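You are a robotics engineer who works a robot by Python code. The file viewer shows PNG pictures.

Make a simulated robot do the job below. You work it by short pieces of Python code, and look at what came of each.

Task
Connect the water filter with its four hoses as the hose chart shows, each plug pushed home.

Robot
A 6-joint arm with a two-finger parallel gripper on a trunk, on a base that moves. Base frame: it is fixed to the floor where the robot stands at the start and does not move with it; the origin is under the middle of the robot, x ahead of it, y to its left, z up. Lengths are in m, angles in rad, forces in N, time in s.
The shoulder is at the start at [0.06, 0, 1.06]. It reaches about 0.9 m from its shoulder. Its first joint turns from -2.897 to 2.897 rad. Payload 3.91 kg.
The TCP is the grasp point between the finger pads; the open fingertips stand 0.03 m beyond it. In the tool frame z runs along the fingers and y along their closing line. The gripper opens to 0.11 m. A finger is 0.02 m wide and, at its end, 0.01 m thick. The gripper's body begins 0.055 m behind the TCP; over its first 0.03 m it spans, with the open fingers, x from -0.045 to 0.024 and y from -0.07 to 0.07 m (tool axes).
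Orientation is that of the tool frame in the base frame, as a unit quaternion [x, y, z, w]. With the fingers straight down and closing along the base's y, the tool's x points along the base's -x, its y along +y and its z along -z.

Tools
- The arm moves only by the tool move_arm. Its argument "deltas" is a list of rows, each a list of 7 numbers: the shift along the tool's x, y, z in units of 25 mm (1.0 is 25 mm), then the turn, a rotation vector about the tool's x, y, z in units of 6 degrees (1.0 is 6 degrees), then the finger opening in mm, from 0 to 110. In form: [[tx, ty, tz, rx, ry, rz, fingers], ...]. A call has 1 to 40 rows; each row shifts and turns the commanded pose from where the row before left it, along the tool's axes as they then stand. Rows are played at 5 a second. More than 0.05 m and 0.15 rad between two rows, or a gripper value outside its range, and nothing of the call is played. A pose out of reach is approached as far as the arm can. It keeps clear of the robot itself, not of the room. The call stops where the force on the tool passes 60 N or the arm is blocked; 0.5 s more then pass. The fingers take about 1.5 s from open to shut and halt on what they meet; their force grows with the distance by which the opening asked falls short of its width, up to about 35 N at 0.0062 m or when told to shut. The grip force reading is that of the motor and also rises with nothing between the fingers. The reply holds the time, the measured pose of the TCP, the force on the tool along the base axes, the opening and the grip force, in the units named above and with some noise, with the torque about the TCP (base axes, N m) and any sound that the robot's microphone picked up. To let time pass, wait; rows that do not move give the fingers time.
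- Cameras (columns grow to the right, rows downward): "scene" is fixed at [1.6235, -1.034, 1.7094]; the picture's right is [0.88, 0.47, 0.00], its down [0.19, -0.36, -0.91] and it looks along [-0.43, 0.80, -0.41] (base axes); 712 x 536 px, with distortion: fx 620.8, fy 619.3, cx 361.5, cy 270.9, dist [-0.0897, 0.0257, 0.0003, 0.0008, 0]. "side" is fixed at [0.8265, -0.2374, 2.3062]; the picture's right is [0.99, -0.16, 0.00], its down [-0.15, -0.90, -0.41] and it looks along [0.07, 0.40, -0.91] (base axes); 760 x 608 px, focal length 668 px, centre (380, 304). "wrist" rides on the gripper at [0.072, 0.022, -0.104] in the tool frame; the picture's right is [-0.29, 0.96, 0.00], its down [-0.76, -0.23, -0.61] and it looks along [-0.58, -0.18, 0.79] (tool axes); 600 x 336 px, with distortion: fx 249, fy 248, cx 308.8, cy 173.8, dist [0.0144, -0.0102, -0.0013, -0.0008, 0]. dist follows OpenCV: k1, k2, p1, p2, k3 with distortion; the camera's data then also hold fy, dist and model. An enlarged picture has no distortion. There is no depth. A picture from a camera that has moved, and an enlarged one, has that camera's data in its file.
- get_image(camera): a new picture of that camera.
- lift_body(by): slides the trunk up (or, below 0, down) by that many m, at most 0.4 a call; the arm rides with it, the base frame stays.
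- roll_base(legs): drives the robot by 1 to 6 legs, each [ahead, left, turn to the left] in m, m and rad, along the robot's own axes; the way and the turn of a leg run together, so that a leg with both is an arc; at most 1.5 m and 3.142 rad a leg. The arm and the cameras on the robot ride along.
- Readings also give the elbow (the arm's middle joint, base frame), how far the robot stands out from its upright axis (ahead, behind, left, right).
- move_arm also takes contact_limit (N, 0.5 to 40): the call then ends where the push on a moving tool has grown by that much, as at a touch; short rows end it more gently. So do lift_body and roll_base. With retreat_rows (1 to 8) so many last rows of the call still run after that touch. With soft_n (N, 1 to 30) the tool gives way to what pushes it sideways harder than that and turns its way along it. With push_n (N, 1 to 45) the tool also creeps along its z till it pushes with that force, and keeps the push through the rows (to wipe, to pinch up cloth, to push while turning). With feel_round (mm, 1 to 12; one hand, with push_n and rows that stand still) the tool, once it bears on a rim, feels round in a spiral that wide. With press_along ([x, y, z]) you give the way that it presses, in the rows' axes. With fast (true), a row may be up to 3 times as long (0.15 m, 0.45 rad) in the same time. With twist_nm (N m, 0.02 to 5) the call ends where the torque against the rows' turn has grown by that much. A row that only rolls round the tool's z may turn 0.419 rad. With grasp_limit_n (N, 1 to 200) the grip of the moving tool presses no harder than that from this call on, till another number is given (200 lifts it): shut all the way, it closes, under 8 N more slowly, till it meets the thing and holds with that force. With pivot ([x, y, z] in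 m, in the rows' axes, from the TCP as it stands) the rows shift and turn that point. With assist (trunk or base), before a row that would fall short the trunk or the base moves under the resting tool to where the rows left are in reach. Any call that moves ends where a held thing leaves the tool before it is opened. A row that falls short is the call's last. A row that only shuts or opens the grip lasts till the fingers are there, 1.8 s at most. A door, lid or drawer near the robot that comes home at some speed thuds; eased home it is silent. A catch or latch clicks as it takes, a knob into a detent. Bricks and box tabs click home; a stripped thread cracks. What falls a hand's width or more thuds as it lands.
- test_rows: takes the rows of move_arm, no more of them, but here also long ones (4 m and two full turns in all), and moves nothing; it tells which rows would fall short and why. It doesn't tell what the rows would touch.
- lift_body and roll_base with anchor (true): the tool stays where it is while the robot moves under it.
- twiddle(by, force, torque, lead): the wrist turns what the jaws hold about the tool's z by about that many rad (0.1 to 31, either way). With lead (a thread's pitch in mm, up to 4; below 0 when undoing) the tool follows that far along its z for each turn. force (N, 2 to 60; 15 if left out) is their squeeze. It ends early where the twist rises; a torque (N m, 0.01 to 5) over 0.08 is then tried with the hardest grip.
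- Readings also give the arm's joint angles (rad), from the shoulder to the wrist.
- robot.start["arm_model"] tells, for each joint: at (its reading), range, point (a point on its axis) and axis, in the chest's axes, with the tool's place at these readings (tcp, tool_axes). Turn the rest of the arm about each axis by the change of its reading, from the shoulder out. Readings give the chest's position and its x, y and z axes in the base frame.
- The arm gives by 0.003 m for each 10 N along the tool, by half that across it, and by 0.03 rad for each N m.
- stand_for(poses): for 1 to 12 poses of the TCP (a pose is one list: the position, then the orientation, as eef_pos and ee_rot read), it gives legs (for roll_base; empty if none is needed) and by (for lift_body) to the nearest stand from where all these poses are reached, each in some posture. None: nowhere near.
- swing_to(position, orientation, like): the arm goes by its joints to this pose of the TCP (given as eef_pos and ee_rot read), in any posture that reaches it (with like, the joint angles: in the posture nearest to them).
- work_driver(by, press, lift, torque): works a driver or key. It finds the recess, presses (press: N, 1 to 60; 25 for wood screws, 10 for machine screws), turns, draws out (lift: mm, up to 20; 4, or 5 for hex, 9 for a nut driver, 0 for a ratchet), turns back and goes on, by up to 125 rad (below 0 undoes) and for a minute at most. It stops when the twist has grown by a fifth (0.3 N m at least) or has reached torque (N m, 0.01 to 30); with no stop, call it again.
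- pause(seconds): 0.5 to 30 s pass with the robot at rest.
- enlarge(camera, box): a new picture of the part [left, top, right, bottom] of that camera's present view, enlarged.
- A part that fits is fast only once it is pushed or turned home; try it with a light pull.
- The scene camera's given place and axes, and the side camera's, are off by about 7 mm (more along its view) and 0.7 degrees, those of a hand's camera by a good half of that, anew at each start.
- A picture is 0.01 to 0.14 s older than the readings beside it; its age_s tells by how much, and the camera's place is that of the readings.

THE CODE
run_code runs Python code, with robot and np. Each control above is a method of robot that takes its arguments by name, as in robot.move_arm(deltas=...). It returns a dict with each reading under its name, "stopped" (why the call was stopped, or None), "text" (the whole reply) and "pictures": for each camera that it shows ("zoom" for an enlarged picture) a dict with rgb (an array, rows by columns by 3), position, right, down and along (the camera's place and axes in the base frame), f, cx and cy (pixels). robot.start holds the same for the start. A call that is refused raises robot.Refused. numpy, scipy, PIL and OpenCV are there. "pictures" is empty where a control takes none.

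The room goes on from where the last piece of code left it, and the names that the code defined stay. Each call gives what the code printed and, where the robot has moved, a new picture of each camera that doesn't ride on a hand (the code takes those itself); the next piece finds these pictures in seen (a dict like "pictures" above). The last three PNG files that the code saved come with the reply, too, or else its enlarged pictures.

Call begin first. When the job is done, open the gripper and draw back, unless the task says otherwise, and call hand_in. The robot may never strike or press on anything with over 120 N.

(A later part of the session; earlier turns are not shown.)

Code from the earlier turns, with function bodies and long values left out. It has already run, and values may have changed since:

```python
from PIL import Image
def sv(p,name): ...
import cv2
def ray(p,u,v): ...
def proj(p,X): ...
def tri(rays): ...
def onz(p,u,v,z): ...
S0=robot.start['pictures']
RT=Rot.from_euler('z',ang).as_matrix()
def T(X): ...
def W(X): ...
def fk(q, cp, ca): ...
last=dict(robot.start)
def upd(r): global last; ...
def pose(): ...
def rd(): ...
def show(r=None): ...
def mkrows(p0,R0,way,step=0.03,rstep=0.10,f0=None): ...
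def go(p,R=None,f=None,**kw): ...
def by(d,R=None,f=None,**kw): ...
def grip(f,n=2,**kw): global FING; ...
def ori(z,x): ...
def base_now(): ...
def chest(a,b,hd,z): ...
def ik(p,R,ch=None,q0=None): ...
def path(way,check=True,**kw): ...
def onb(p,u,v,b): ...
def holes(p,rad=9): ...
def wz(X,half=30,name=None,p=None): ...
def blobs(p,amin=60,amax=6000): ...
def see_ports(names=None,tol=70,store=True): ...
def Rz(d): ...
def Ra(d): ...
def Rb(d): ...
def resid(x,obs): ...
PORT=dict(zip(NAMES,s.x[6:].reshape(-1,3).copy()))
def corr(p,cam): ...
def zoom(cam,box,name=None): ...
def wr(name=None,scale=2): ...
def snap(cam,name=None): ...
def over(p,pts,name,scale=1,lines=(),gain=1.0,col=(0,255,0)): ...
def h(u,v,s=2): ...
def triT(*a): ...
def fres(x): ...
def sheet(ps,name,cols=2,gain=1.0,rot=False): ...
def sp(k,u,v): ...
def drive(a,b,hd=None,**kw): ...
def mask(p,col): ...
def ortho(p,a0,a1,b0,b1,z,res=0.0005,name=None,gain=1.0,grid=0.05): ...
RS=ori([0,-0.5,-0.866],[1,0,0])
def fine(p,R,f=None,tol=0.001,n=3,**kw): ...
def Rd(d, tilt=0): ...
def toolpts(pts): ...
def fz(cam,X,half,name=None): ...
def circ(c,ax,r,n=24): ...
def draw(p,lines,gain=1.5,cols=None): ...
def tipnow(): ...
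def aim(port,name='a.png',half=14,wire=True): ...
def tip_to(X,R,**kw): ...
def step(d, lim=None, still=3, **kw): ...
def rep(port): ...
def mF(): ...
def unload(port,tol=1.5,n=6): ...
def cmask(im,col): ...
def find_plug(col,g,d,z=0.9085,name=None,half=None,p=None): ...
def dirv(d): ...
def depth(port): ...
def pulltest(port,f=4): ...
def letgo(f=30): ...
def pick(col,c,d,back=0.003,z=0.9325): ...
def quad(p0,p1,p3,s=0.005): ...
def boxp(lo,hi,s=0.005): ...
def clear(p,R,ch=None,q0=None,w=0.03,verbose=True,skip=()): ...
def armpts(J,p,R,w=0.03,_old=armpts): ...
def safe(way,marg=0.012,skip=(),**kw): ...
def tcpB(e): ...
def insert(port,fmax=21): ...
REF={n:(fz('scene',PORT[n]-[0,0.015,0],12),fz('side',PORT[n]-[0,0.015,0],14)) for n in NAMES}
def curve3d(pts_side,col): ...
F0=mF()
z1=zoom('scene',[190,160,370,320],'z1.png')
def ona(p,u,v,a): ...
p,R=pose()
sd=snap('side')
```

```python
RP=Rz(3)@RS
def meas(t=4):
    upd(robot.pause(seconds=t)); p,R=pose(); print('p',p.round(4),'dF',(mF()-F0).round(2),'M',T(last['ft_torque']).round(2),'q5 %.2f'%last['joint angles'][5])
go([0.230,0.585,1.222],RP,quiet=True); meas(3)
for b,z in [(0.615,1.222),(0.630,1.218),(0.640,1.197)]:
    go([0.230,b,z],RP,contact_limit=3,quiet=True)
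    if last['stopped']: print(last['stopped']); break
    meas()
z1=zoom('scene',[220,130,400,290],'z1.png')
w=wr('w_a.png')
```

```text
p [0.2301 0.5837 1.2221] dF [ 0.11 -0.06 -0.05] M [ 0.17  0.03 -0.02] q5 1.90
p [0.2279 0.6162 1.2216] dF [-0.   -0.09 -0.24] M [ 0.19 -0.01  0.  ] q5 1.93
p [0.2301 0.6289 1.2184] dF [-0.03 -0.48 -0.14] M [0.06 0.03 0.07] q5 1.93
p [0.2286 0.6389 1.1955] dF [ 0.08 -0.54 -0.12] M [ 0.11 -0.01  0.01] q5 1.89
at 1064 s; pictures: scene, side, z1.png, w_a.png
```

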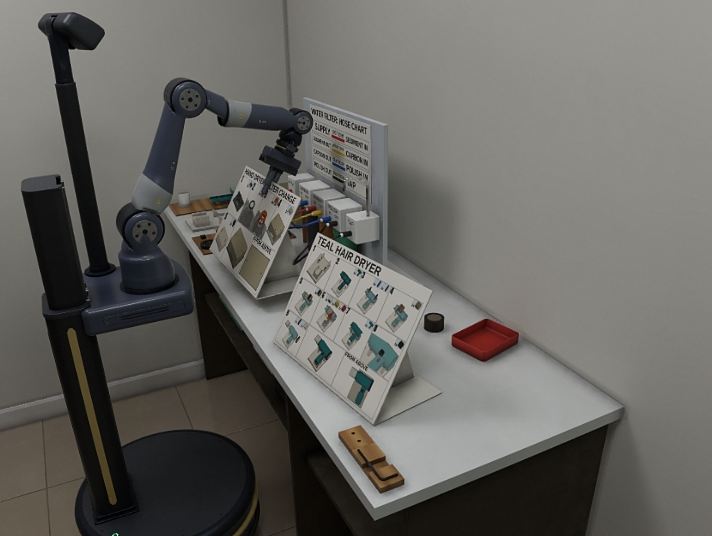

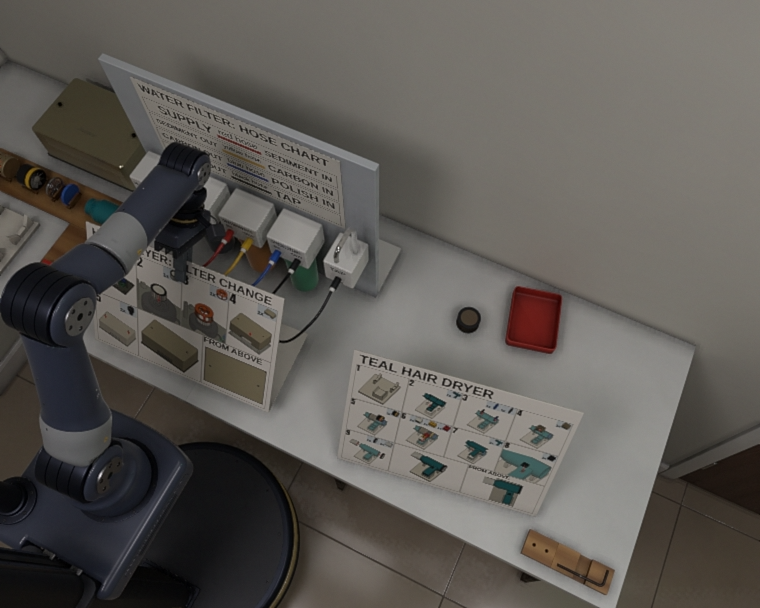

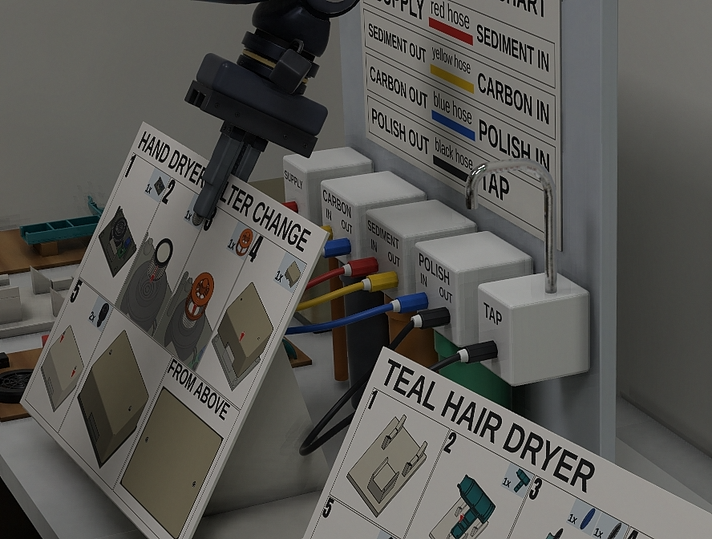

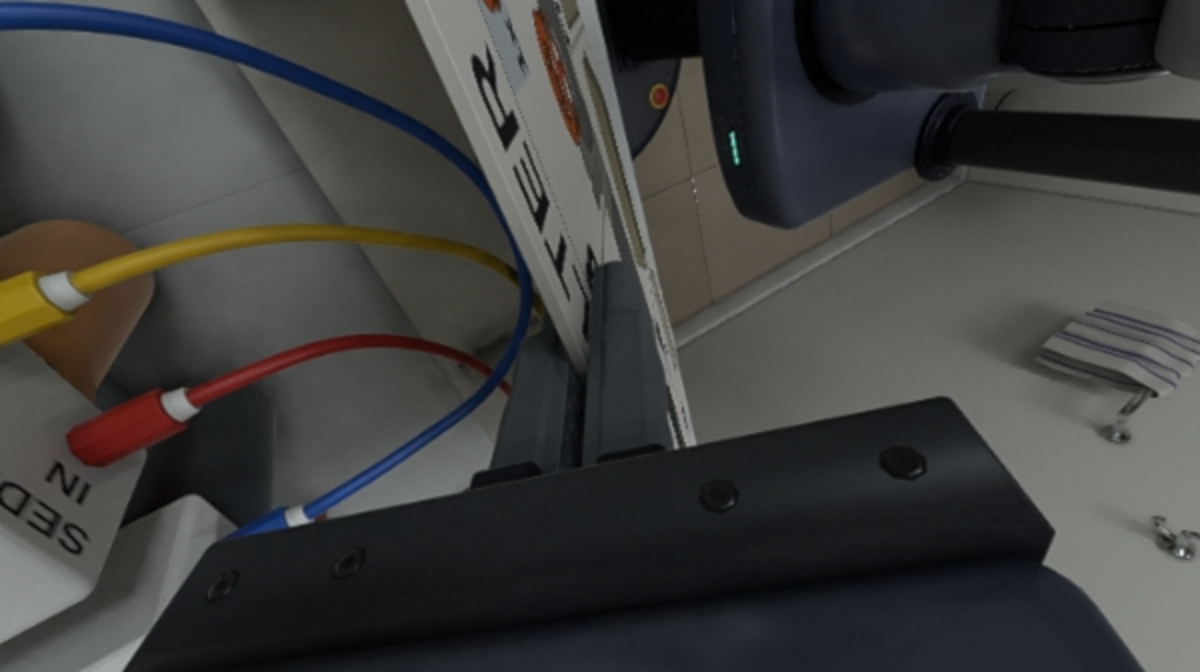

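```python
for b,z in [(0.652,1.177),(0.666,1.163),(0.680,1.158)]:
    go([0.230,b,z],RP,contact_limit=3,quiet=True)
    if last['stopped']: print(last['stopped']); break
    meas()
    if (mF()-F0)[1]<-1.6: break
z1=zoom('scene',[220,130,400,290],'z1.png')
z2=zoom('side',[80,150,380,390],'z2.png')
w=wr('w_a.png')
```

```text
p [0.2303 0.6508 1.1791] dF [ 0.11 -0.35 -0.07] M [ 0.06 -0.03  0.03] q5 1.85
p [0.2305 0.667  1.1634] dF [ 0.08 -0.38  0.05] M [0.09 0.01 0.07] q5 1.84
p [0.2307 0.6801 1.1568] dF [-0.02 -0.65 -0.3 ] M [0.05 0.03 0.06] q5 1.85
at 1080 s; pictures: scene, side, z1.png, z2.png, w_a.png
```

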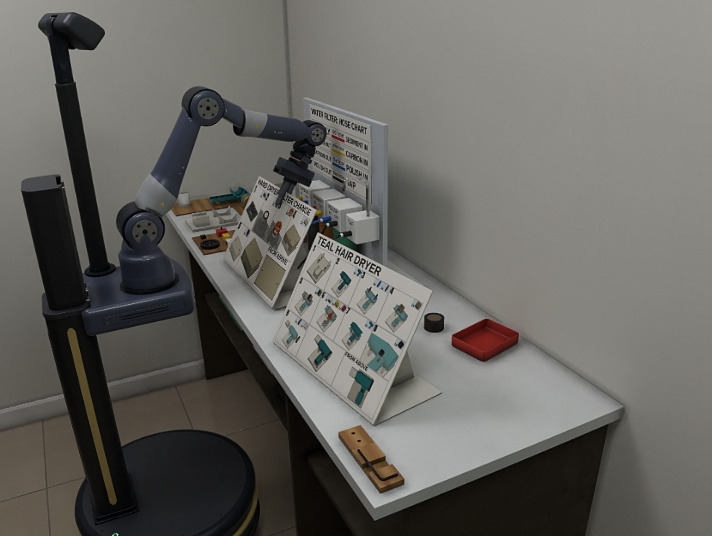

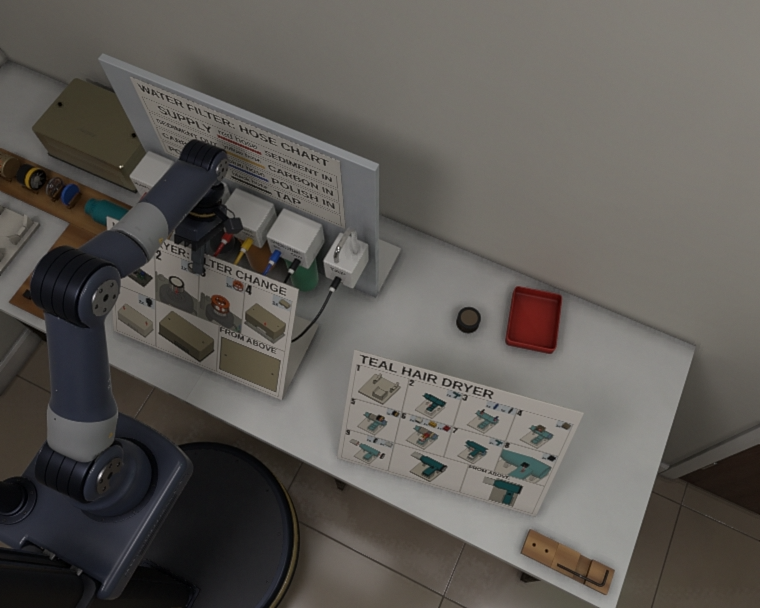

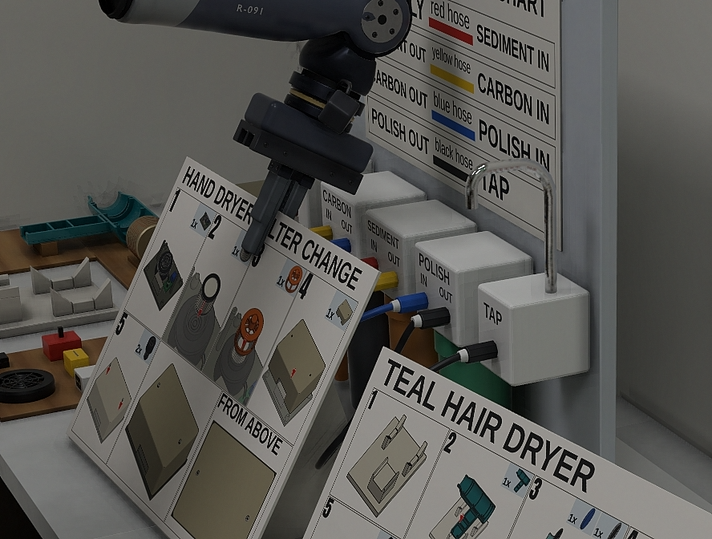

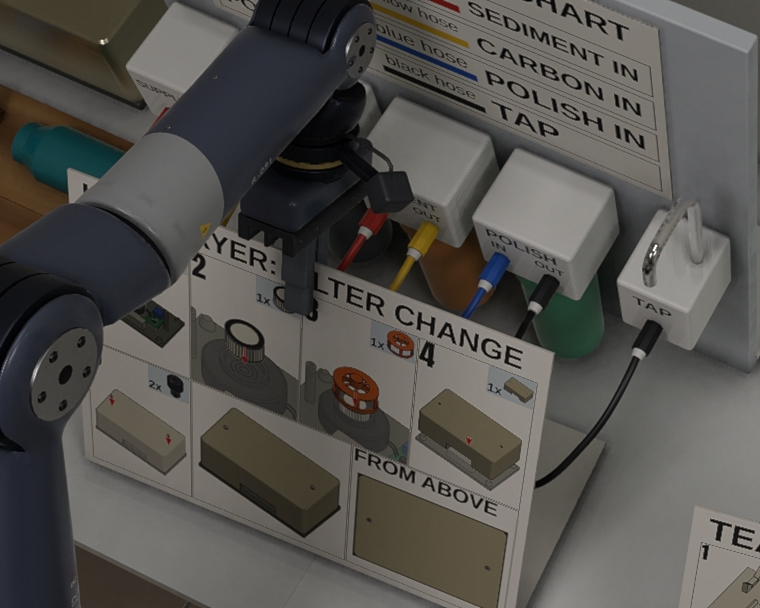

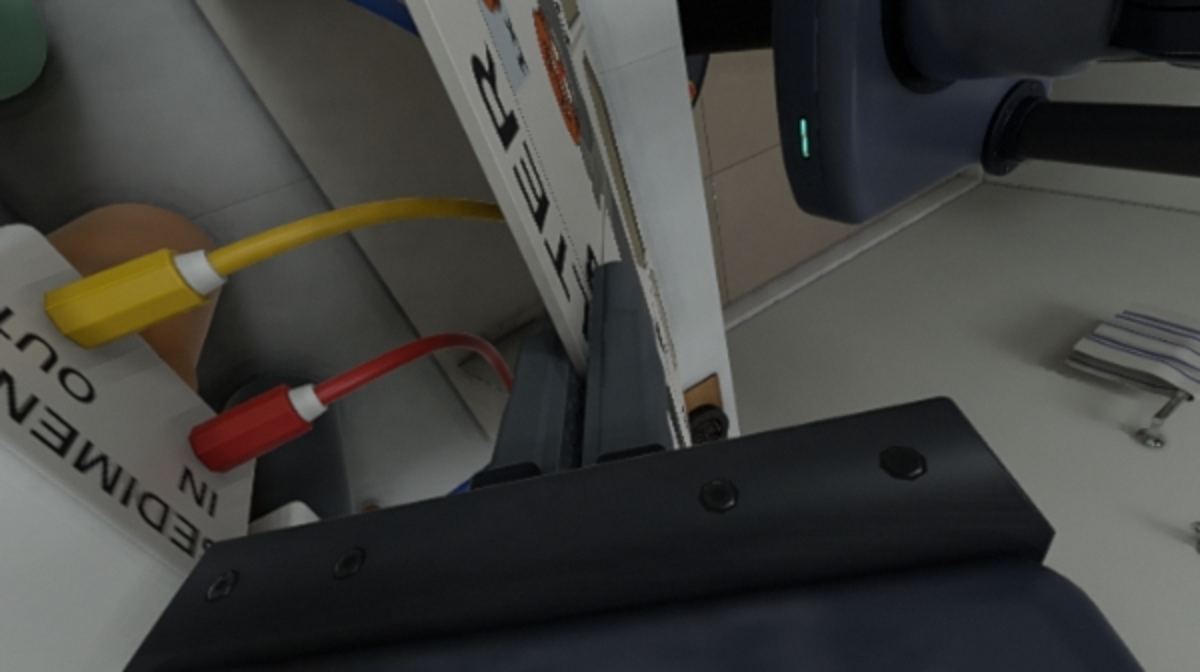

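```python
for b,z in [(0.689,1.158),(0.697,1.158)]:
    go([0.231,b,z],RP,contact_limit=2.5,quiet=True)
    if last['stopped']: print(last['stopped']); break
    meas(6)
    if (mF()-F0)[1]<-1.8: break
z1=zoom('scene',[250,100,400,260],'z1.png')
z2=zoom('side',[80,120,380,390],'z2.png')
w=wr('w_a.png')
```

```text
p [0.2311 0.6899 1.1591] dF [-0.04 -0.93 -0.32] M [ 0.02 -0.01  0.07] q5 1.87
p [0.2309 0.6967 1.1567] dF [-0.16 -0.98 -0.31] M [0.02 0.02 0.09] q5 1.88
at 1094 s; pictures: scene, side, z1.png, z2.png, w_a.png
```

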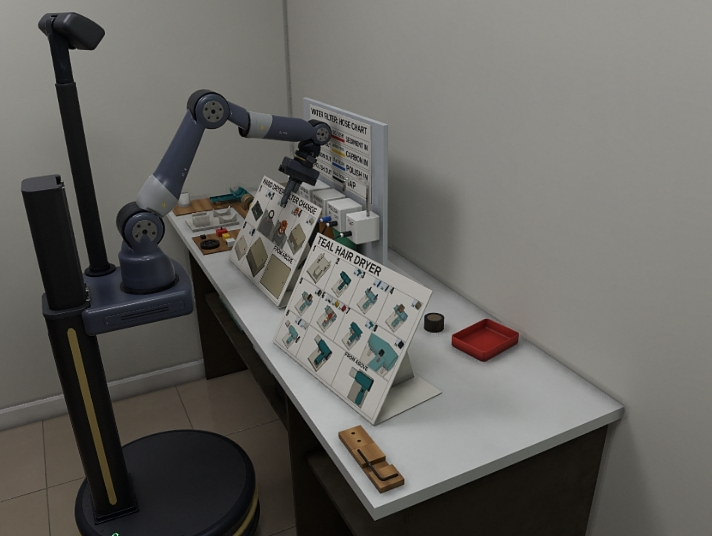

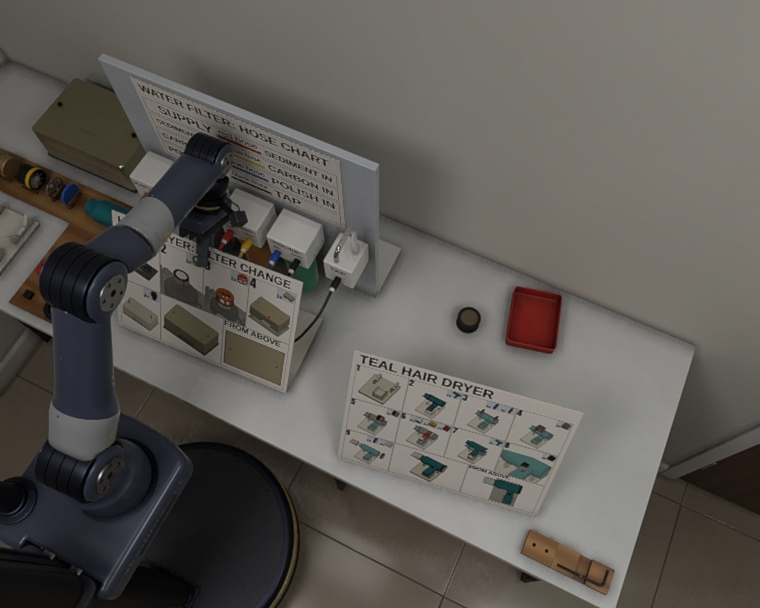

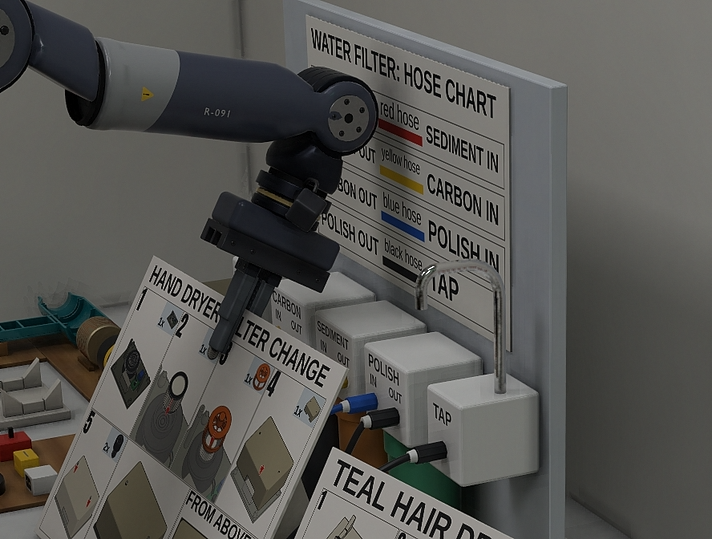

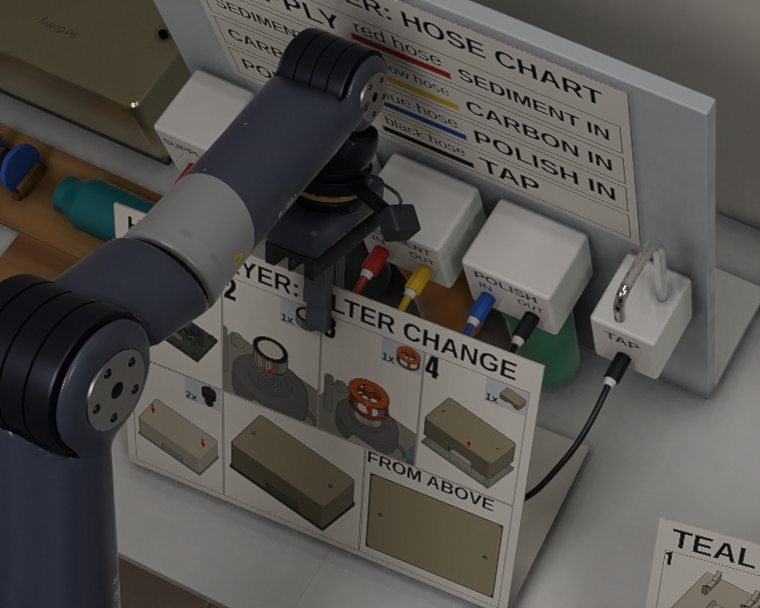

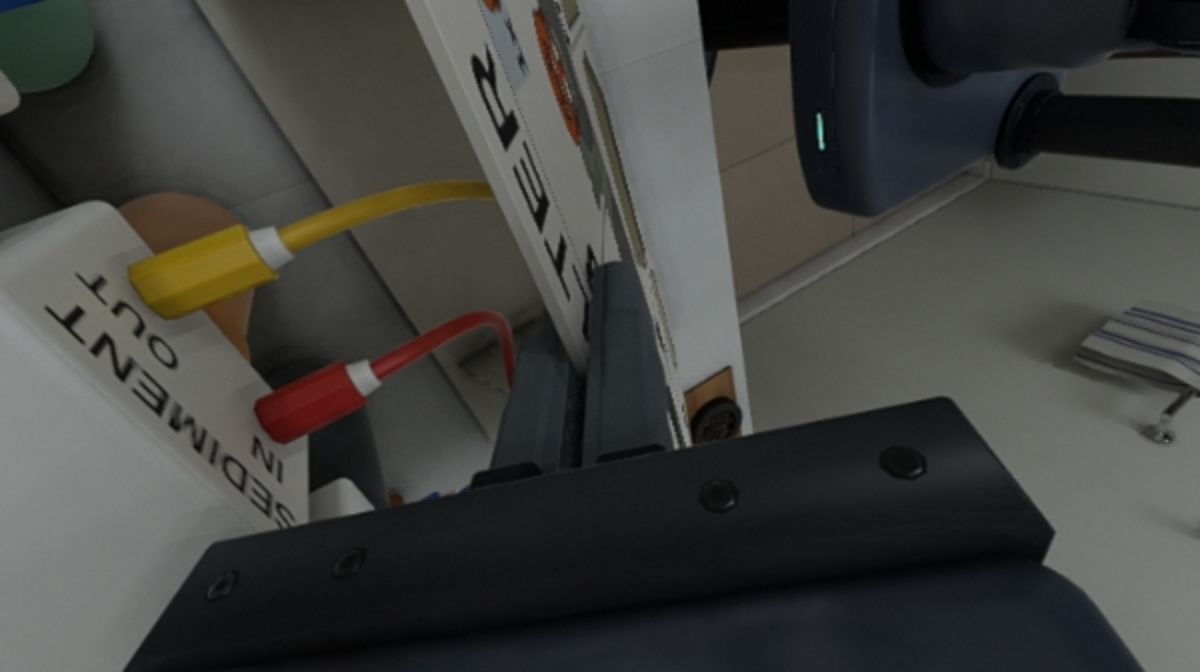

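```python
go([0.233,0.689,1.155],RP,contact_limit=2.5,quiet=True); print(last['stopped']); meas(10)
w=wr('w_a.png')
```

```text
None
p [0.2314 0.6901 1.1553] dF [-0.1  -0.44 -0.18] M [0.09 0.01 0.01] q5 1.85
at 1105 s; pictures: scene, side, w_a.png
```

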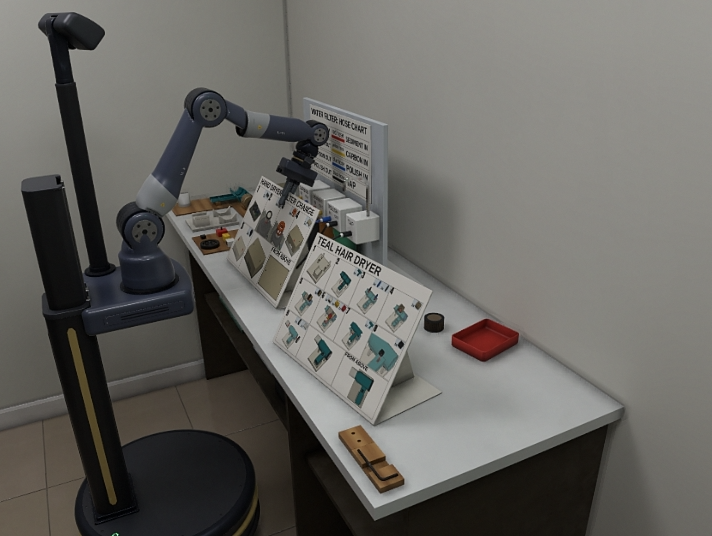

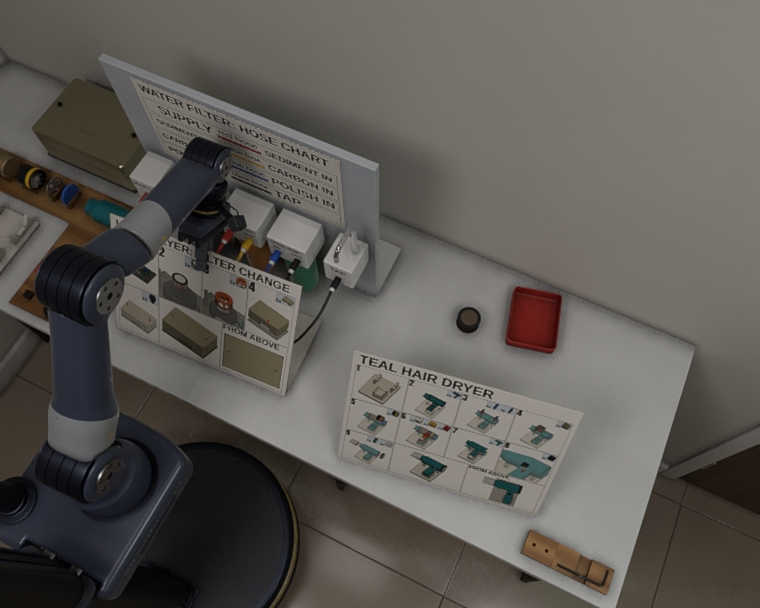

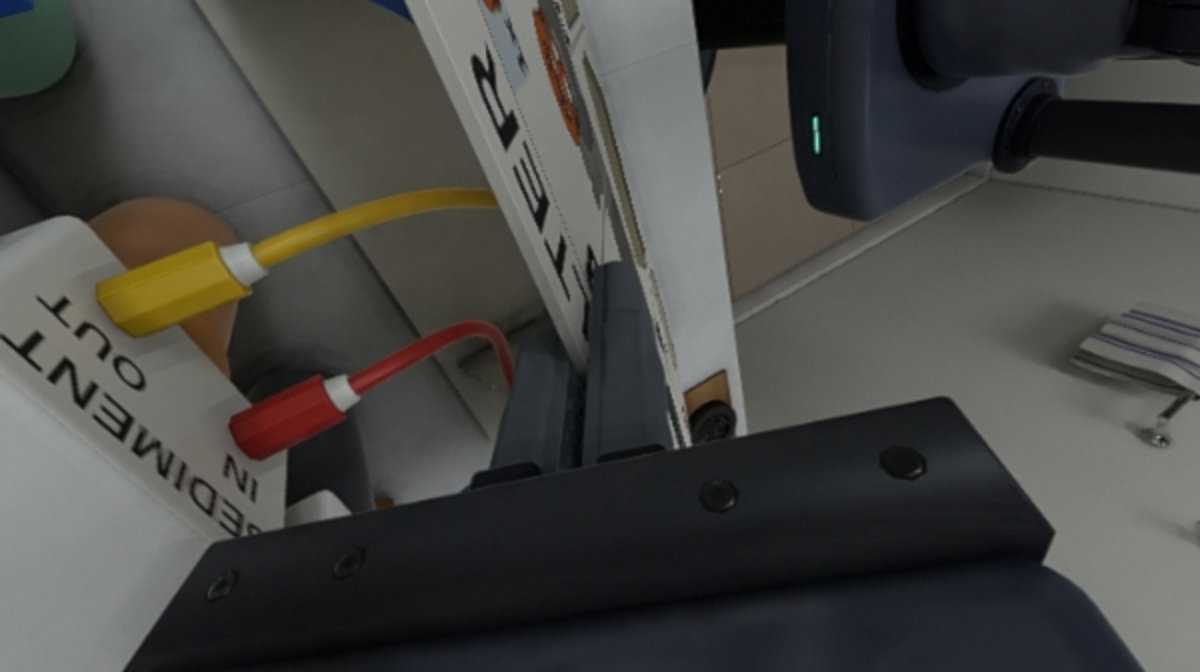

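```python
step([0.002,0,-0.0015],lim=3,still=2); meas(3)
for i in range(5):
    if (mF()-F0)[2]>1.5: break
    step([0,0,-0.001],lim=3,still=2); meas(2)
show()
```

```text
p [0.2358 0.69   1.1527] dF [-0.11 -0.66  0.  ] M [0.07 0.06 0.06] q5 1.85
p [0.2356 0.6899 1.1521] dF [-0.28 -0.48  0.09] M [ 0.1  -0.02  0.07] q5 1.85
p [0.2348 0.69   1.1528] dF [-0.13  0.03  1.43] M [0.   0.   0.04] q5 1.85
p [0.2348 0.6895 1.1526] dF [-0.29 -0.42  0.72] M [-0.02 -0.03  0.08] q5 1.85
p [0.2363 0.6894 1.1522] dF [-0.52 -0.44  0.98] M [-0.11  0.01  0.07] q5 1.85
p [0.2363 0.6891 1.1522] dF [-0.45 -0.29  1.16] M [0.03 0.02 0.04] q5 1.85
t=1123.0 p [0.2363 0.6891 1.1522] x [ 0.998  0.056 -0.002] z [ 0.027 -0.5   -0.866] F [-0.2 -0.  -1.4] M [0.03 0.02 0.04] w 0.0028 g 34.9 | stopped: None
    q [-0.04  0.72  0.    1.09 -0.    1.85 -1.59] elbow [0.242 0.473 1.438] base [0.253 0.195] hd 1.561 chestz 1.145 {}
at 1123 s; pictures: scene, side
```

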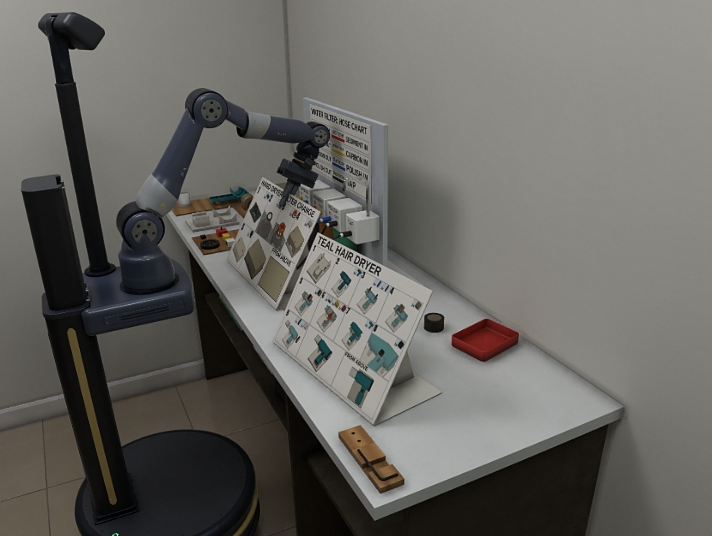

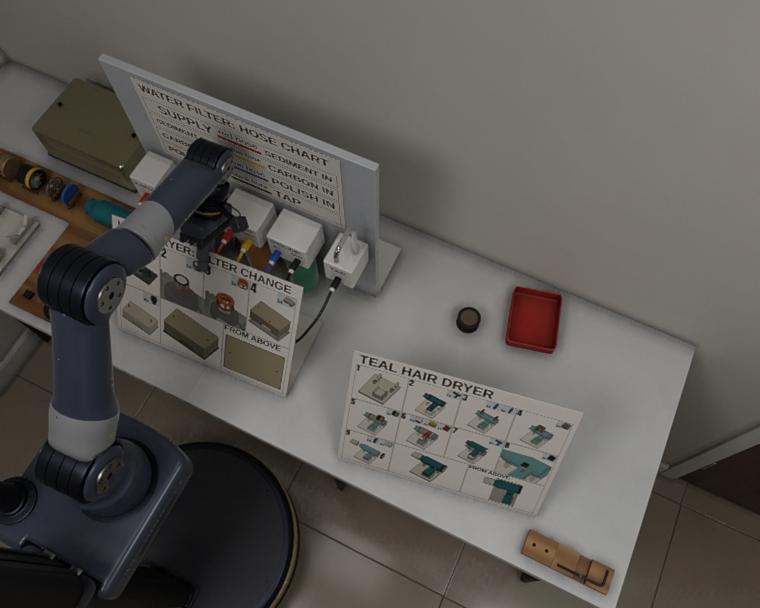

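```python
box=[100,200,340,410]
za=zoom('side',box); wa=wr()
grip(24,4)
upd(robot.pause(seconds=2)); zb=zoom('side',box); wb=wr()
meas(15); zc=zoom('side',box,'z2.png'); wc=wr('w_a.png')
def shift(p,q,roi):
    A=cv2.cvtColor(p['rgb'].astype(np.uint8),cv2.COLOR_RGB2GRAY).astype(np.float32); B=cv2.cvtColor(q['rgb'].astype(np.uint8),cv2.COLOR_RGB2GRAY).astype(np.float32)
    l,t,r,b=roi; m=25
    res=cv2.matchTemplate(B[max(t-m,0):b+m,max(l-m,0):r+m],A[t:b,l:r],cv2.TM_CCOEFF_NORMED)
    y,x=np.unravel_index(res.argmax(),res.shape)
    def sp(a,b,c): return 0.5*(a-c)/(a-2*b+c)
    dx=sp(*res[y,x-1:x+2]) if 0<x<res.shape[1]-1 else 0; dy=sp(*res[y-1:y+2,x]) if 0<y<res.shape[0]-1 else 0
    return np.round([x+dx-min(m,l),y+dy-min(m,t),res.max()],2)
for roi in [(90,300,200,400),(420,400,540,520)]:
    print(roi,shift(za,zb,roi),shift(zb,zc,roi))
```

```text
t=1124.1 p [0.2364 0.6895 1.152 ] x [ 0.998  0.056 -0.002] z [ 0.027 -0.5   -0.866] F [ 0.2 -0.6 -0.3] M [-0.02 -0.   -0.01] w 0.0239 g 0.1 | stopped: None
    q [-0.04  0.72  0.    1.09 -0.01  1.85 -1.59] elbow [0.243 0.472 1.439] base [0.253 0.195] hd 1.561 chestz 1.145 {}
p [0.2364 0.6895 1.152 ] dF [0.16 0.   2.65] M [0.02 0.03 0.  ] q5 1.85
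(90, 300, 200, 400) [-0.07  0.06  1.  ] [-0.01 -0.    1.  ]
(420, 400, 540, 520) [ 0.03 -0.02  1.  ] [-0.  0.  1.]
at 1141 s; pictures: scene, side, z2.png, w_a.png
```

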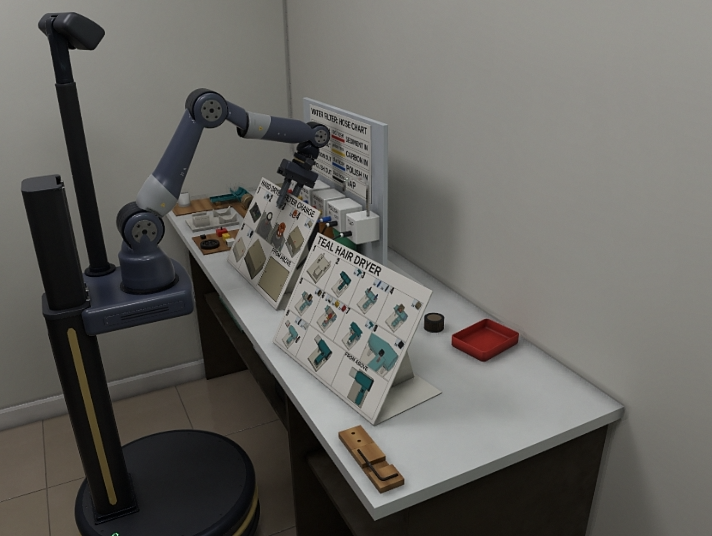

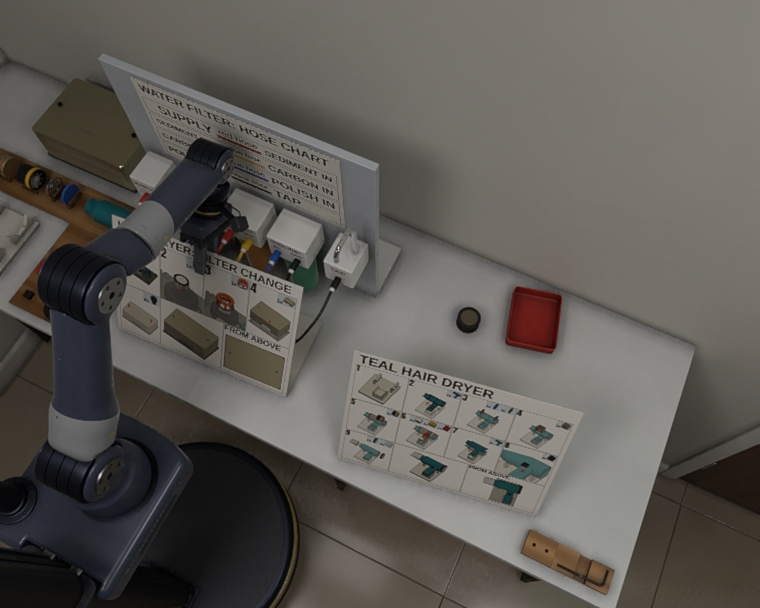

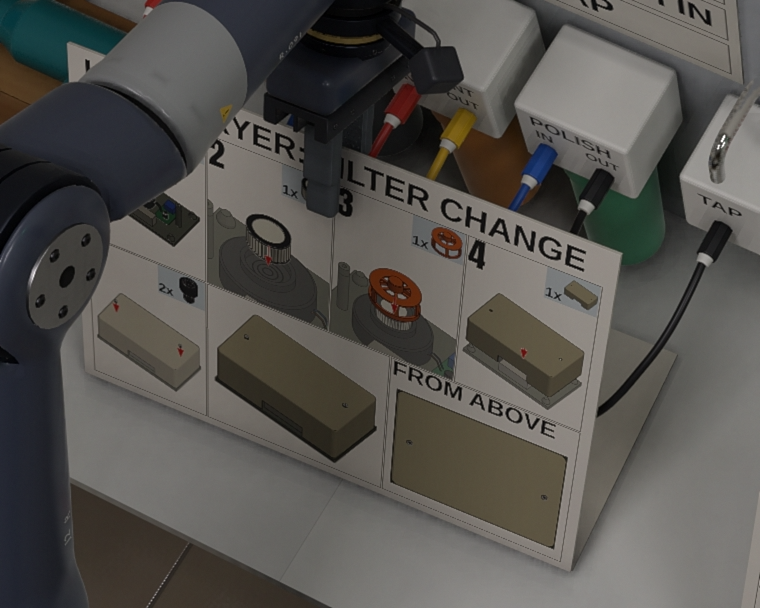

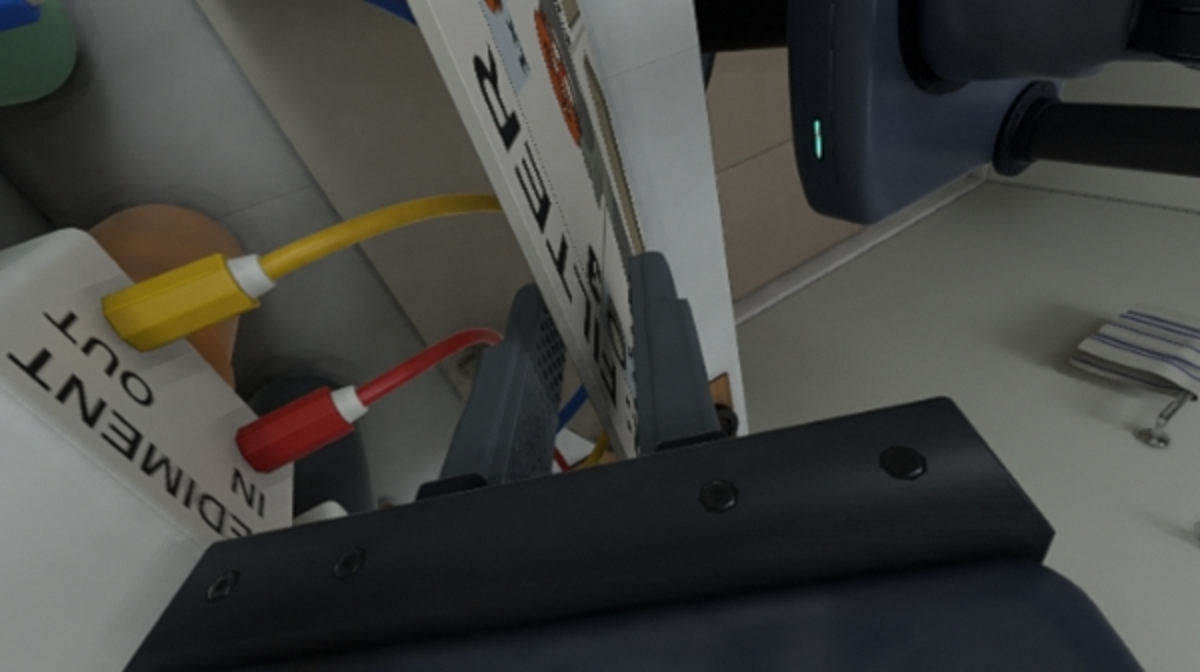

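```python
R1=Rz(3)@ori([0,-0.34,-0.94],[1,0,0]); R2=Rz(3)@ori([0,-0.17,-0.985],[1,0,0])
go([0.236,0.695,1.163],RP,44,contact_limit=3)
assert not last['stopped']
go([0.236,0.695,1.173],RP,64,contact_limit=3)
assert not last['stopped']
go([0.236,0.697,1.198],R1,64,contact_limit=3)
assert not last['stopped']
go([0.236,0.697,1.235],R2,64,contact_limit=3)
assert not last['stopped']
wr('w_a.png')
zd=zoom('side',box)
for roi in [(90,300,200,400),(420,400,540,520)]: print(roi,shift(zc,zd,roi))
```

```text
t=1142.0 p [0.2357 0.6941 1.163 ] x [ 0.999  0.054 -0.001] z [ 0.026 -0.5   -0.866] F [-0.7 -0.2 -0.4] M [0.01 0.01 0.01] w 0.0438 g 0.0 | stopped: None
    q [-0.04  0.72  0.    1.05 -0.01  1.89 -1.59] elbow [0.243 0.471 1.439] base [0.253 0.195] hd 1.561 chestz 1.145 {}
t=1142.9 p [0.2351 0.6961 1.1722] x [ 0.999  0.046 -0.   ] z [ 0.023 -0.502 -0.864] F [ 0.6 -0.3 -1.1] M [ 0.04  0.03 -0.03] w 0.0639 g 0.1 | stopped: None
    q [-0.04  0.72  0.    1.03 -0.    1.92 -1.58] elbow [0.244 0.473 1.437] base [0.253 0.195] hd 1.561 chestz 1.145 {}
t=1144.3 p [0.2374 0.6945 1.1971] x [ 0.999  0.053 -0.   ] z [ 0.017 -0.334 -0.942] F [-0.3 -0.3  0. ] M [ 0.05  0.03 -0.04] w 0.0639 g 0.1 | stopped: None
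    q [-0.04  0.59  0.    1.11 -0.    1.78 -1.59] elbow [0.247 0.433 1.461] base [0.253 0.195] hd 1.561 chestz 1.145 {}
t=1146.3 p [0.2344 0.6974 1.2368] x [0.998 0.056 0.   ] z [ 0.01  -0.168 -0.986] F [-0.4 -0.5 -0.3] M [-0.01 -0.02 -0.01] w 0.0639 g 0.1 | stopped: None
    q [-0.04  0.48  0.    1.13 -0.    1.7  -1.59] elbow [0.246 0.398 1.484] base [0.253 0.195] hd 1.561 chestz 1.145 {}
(90, 300, 200, 400) [-0.01  0.    1.  ]
(420, 400, 540, 520) [ 0. -0.  1.]
at 1146 s; pictures: scene, side, w_a.png
```

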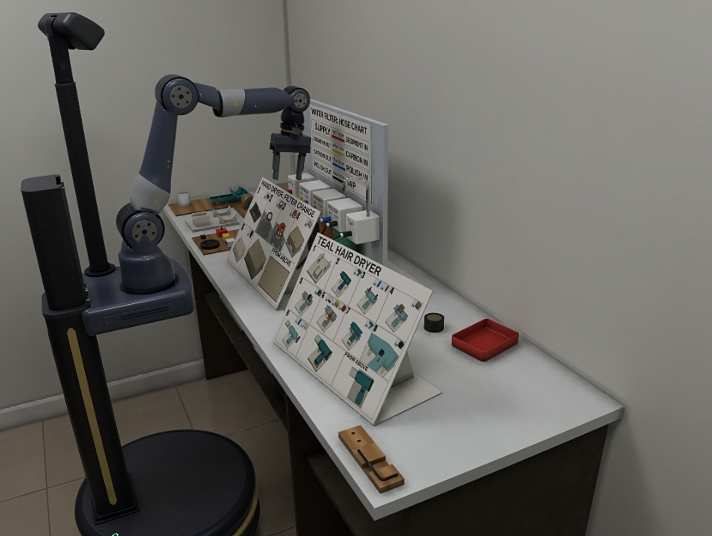

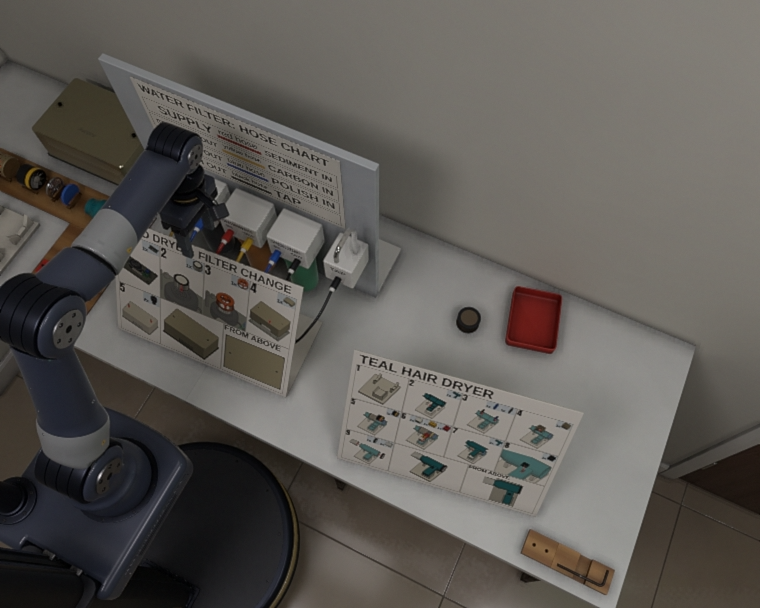

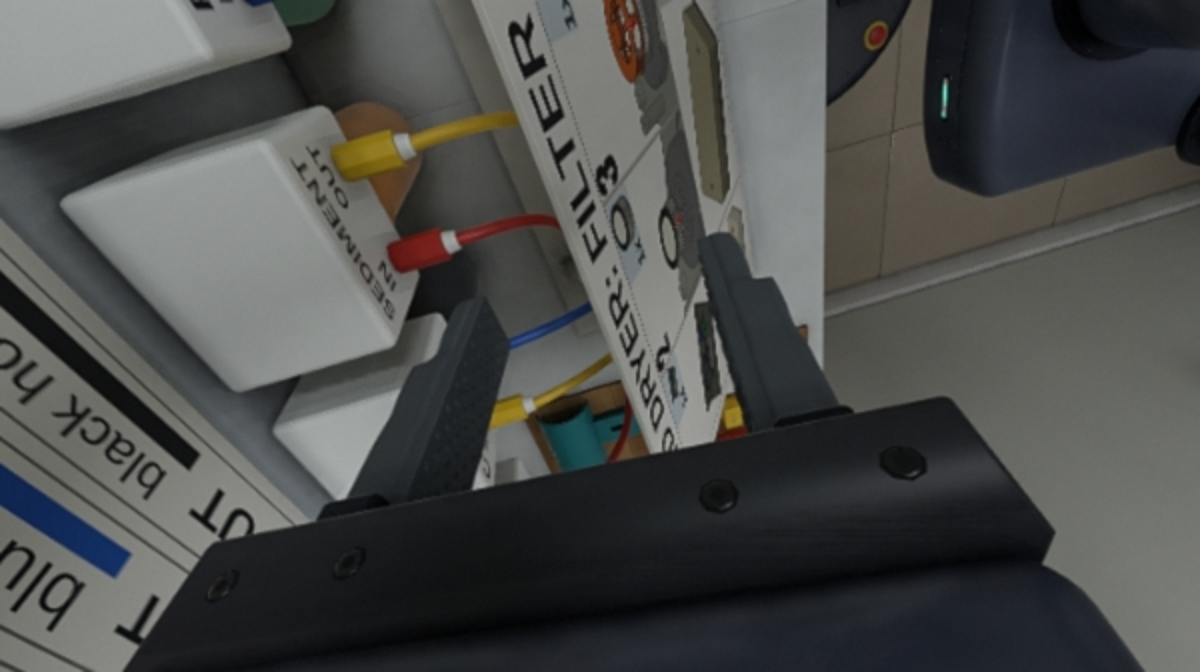

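```python
go([0.236,0.68,1.27],R2,90)
r=drive(0.25,-0.12)
upd(robot.pause(seconds=20))
zd=zoom('side',box)
for roi in [(90,300,200,400),(420,400,540,520)]: print(roi,shift(zc,zd,roi))
print(type(REF['SUP'][0]), REF.keys())
def arr(x): return x['rgb'].astype(np.uint8) if isinstance(x,dict) else np.array(x)
rows=[]
for half in (['SUP','CIN','COUT','SIN'],['SOUT','PIN','POUT','TAP']):
    r0=[];r1=[]
    for n in half:
        new=fz('side',PORT[n]-np.array([0,0.015,0]),14)
        r0.append(cv2.resize(arr(REF[n][1]),(300,240))); r1.append(cv2.resize(arr(new),(300,240)))
    rows+= [np.hstack(r0),np.hstack(r1)]
Image.fromarray(np.vstack(rows)).save('cmp.png')
z2=zoom('side',[90,130,400,410],'z2.png')
```

```text
t=1147.2 p [0.235  0.6815 1.2714] x [0.998 0.056 0.002] z [ 0.012 -0.167 -0.986] F [ 0.7  0.1 -0.2] M [-0.01  0.01  0.01] w 0.0898 g 0.0 | stopped: None
    q [-0.04  0.42  0.    1.11 -0.    1.78 -1.59] elbow [0.249 0.377 1.49 ] base [0.253 0.195] hd 1.561 chestz 1.145 {}
t=1149.4 p [0.2332 0.3689 1.2696] x [ 0.998  0.062 -0.002] z [ 0.009 -0.17  -0.985] F [ 0.1 -0.4 -0.1] M [ 0.01 -0.01  0.  ] w 0.0898 g 0.0 | stopped: None
    q [-0.04  0.43  0.    1.1  -0.    1.78 -1.59] elbow [0.245 0.065 1.486] base [ 0.251 -0.119] hd 1.571 chestz 1.145 {}
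(90, 300, 200, 400) [-0.   -0.    0.99]
(420, 400, 540, 520) [ 0. -0.  1.]
<class 'dict'> dict_keys(['SUP', 'CIN', 'COUT', 'SIN', 'SOUT', 'PIN', 'POUT', 'TAP'])
at 1169 s; pictures: scene, side, cmp.png, z2.png
```

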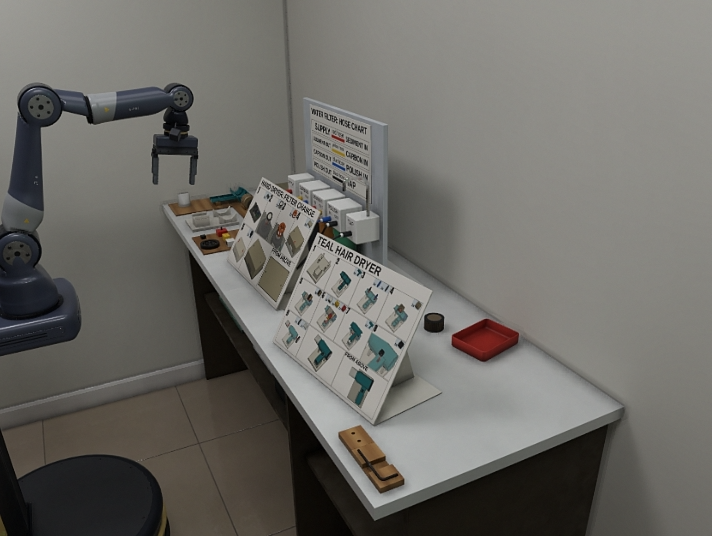

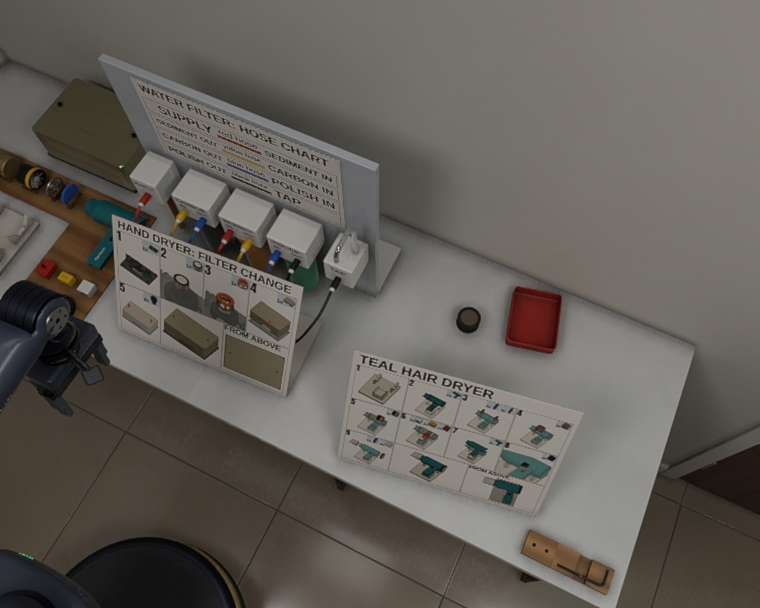

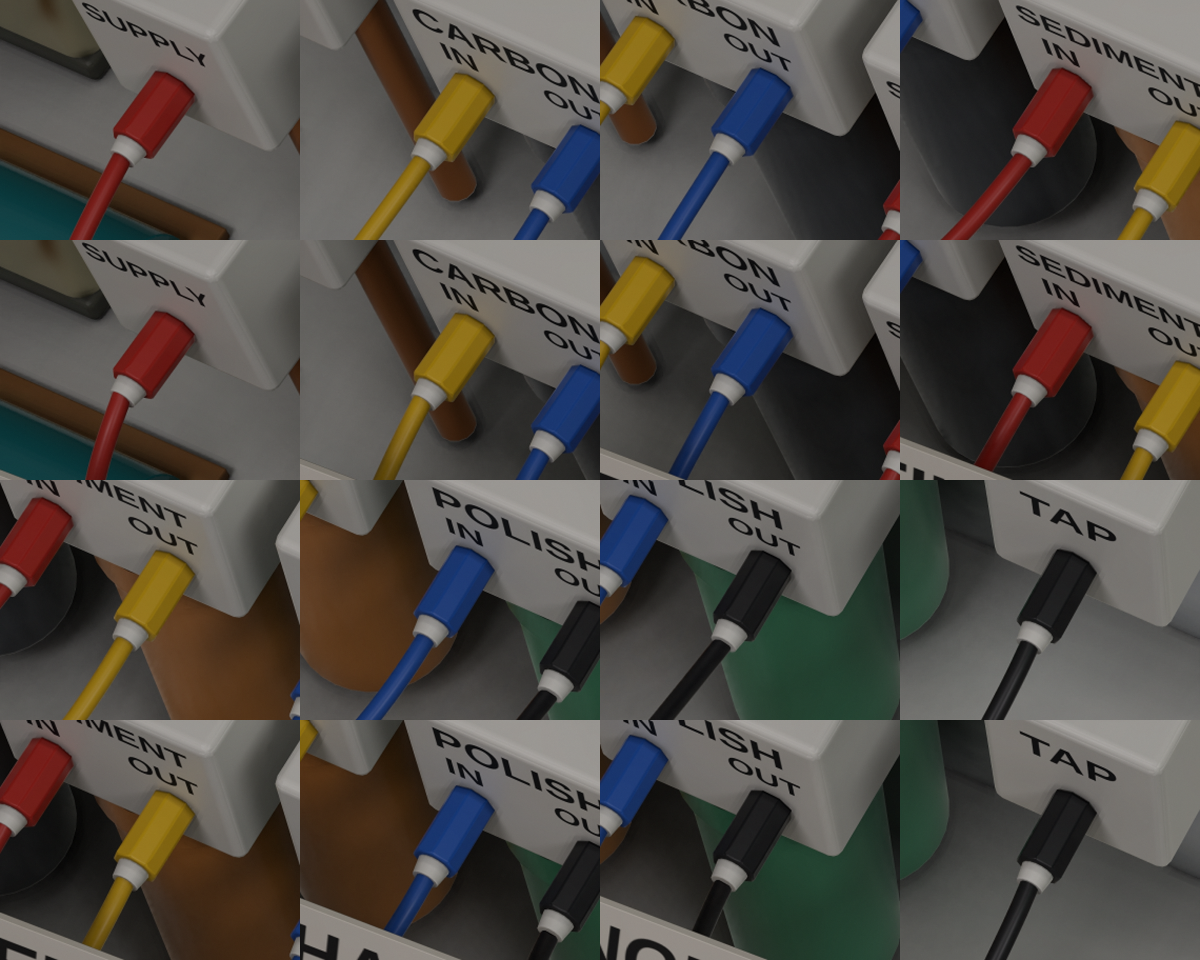

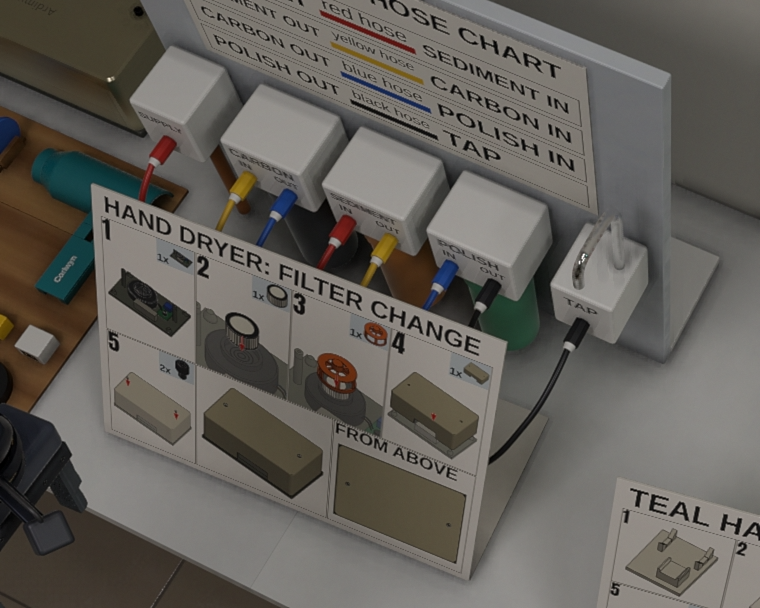

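```python
s0=S0['side']; s1=snap('side')
s0c=dict(s1); s0c['rgb']=s0['rgb']
# enlarged crops for corner reading
def crop(im,c,h=14,k=10):
    u,v=c; return cv2.resize(im[v-h:v+h,u-h:u+h].astype(np.uint8),None,fx=k,fy=k,interpolation=cv2.INTER_CUBIC)
c0=[(135,203),(319,286),(295,393),(135,316),(336,321)]
c1=[(112,215),(303,288),(287,396),(118,328),(324,322)]
Image.fromarray(np.vstack([np.hstack([crop(s0['rgb'],c,12,10) for c in c0]),np.hstack([crop(s1['rgb'],c,12,10) for c in c1])])).save('corners.png')
for n,a,b,z in zip(['TL','TR','BR','BL','footRR'],c0,c1,[1.165,1.165,0.903,0.903,0.903]):
    A=T(onz(s0c,*a,z));B=T(onz(s1,*b,z)); print(n,A.round(4),B.round(4),(B-A)[:2].round(4),'%.3f'%np.linalg.norm(B-A))
d=np.abs(cv2.GaussianBlur(s0['rgb'].astype(np.float32),(3,3),0)-cv2.GaussianBlur(s1['rgb'].astype(np.float32),(3,3),0)).max(2)
Image.fromarray(np.clip(d*4,0,255).astype(np.uint8)).save('diff.png')
sc0=S0['scene']; sc1=snap('scene')
d=np.abs(cv2.GaussianBlur(sc0['rgb'].astype(np.float32),(3,3),0)-cv2.GaussianBlur(sc1['rgb'].astype(np.float32),(3,3),0)).max(2)
Image.fromarray(np.clip(d*4,0,255).astype(np.uint8)).save('diff2.png')
```

```text
TL [0.0506 0.7295 1.165 ] [0.0254 0.6863 1.165 ] [-0.0253 -0.0432] 0.050
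TR [0.4686 0.7251 1.165 ] [0.4434 0.7083 1.165 ] [-0.0253 -0.0167] 0.030
BR [0.4631 0.5774 0.903 ] [0.4507 0.564  0.903 ] [-0.0124 -0.0134] 0.018
BL [0.0477 0.5797 0.903 ] [0.0298 0.5385 0.903 ] [-0.0179 -0.0413] 0.045
footRR [0.4662 0.7663 0.903 ] [0.4427 0.7524 0.903 ] [-0.0234 -0.0139] 0.027
at 1169 s; pictures: corners.png, diff.png, diff2.png
```

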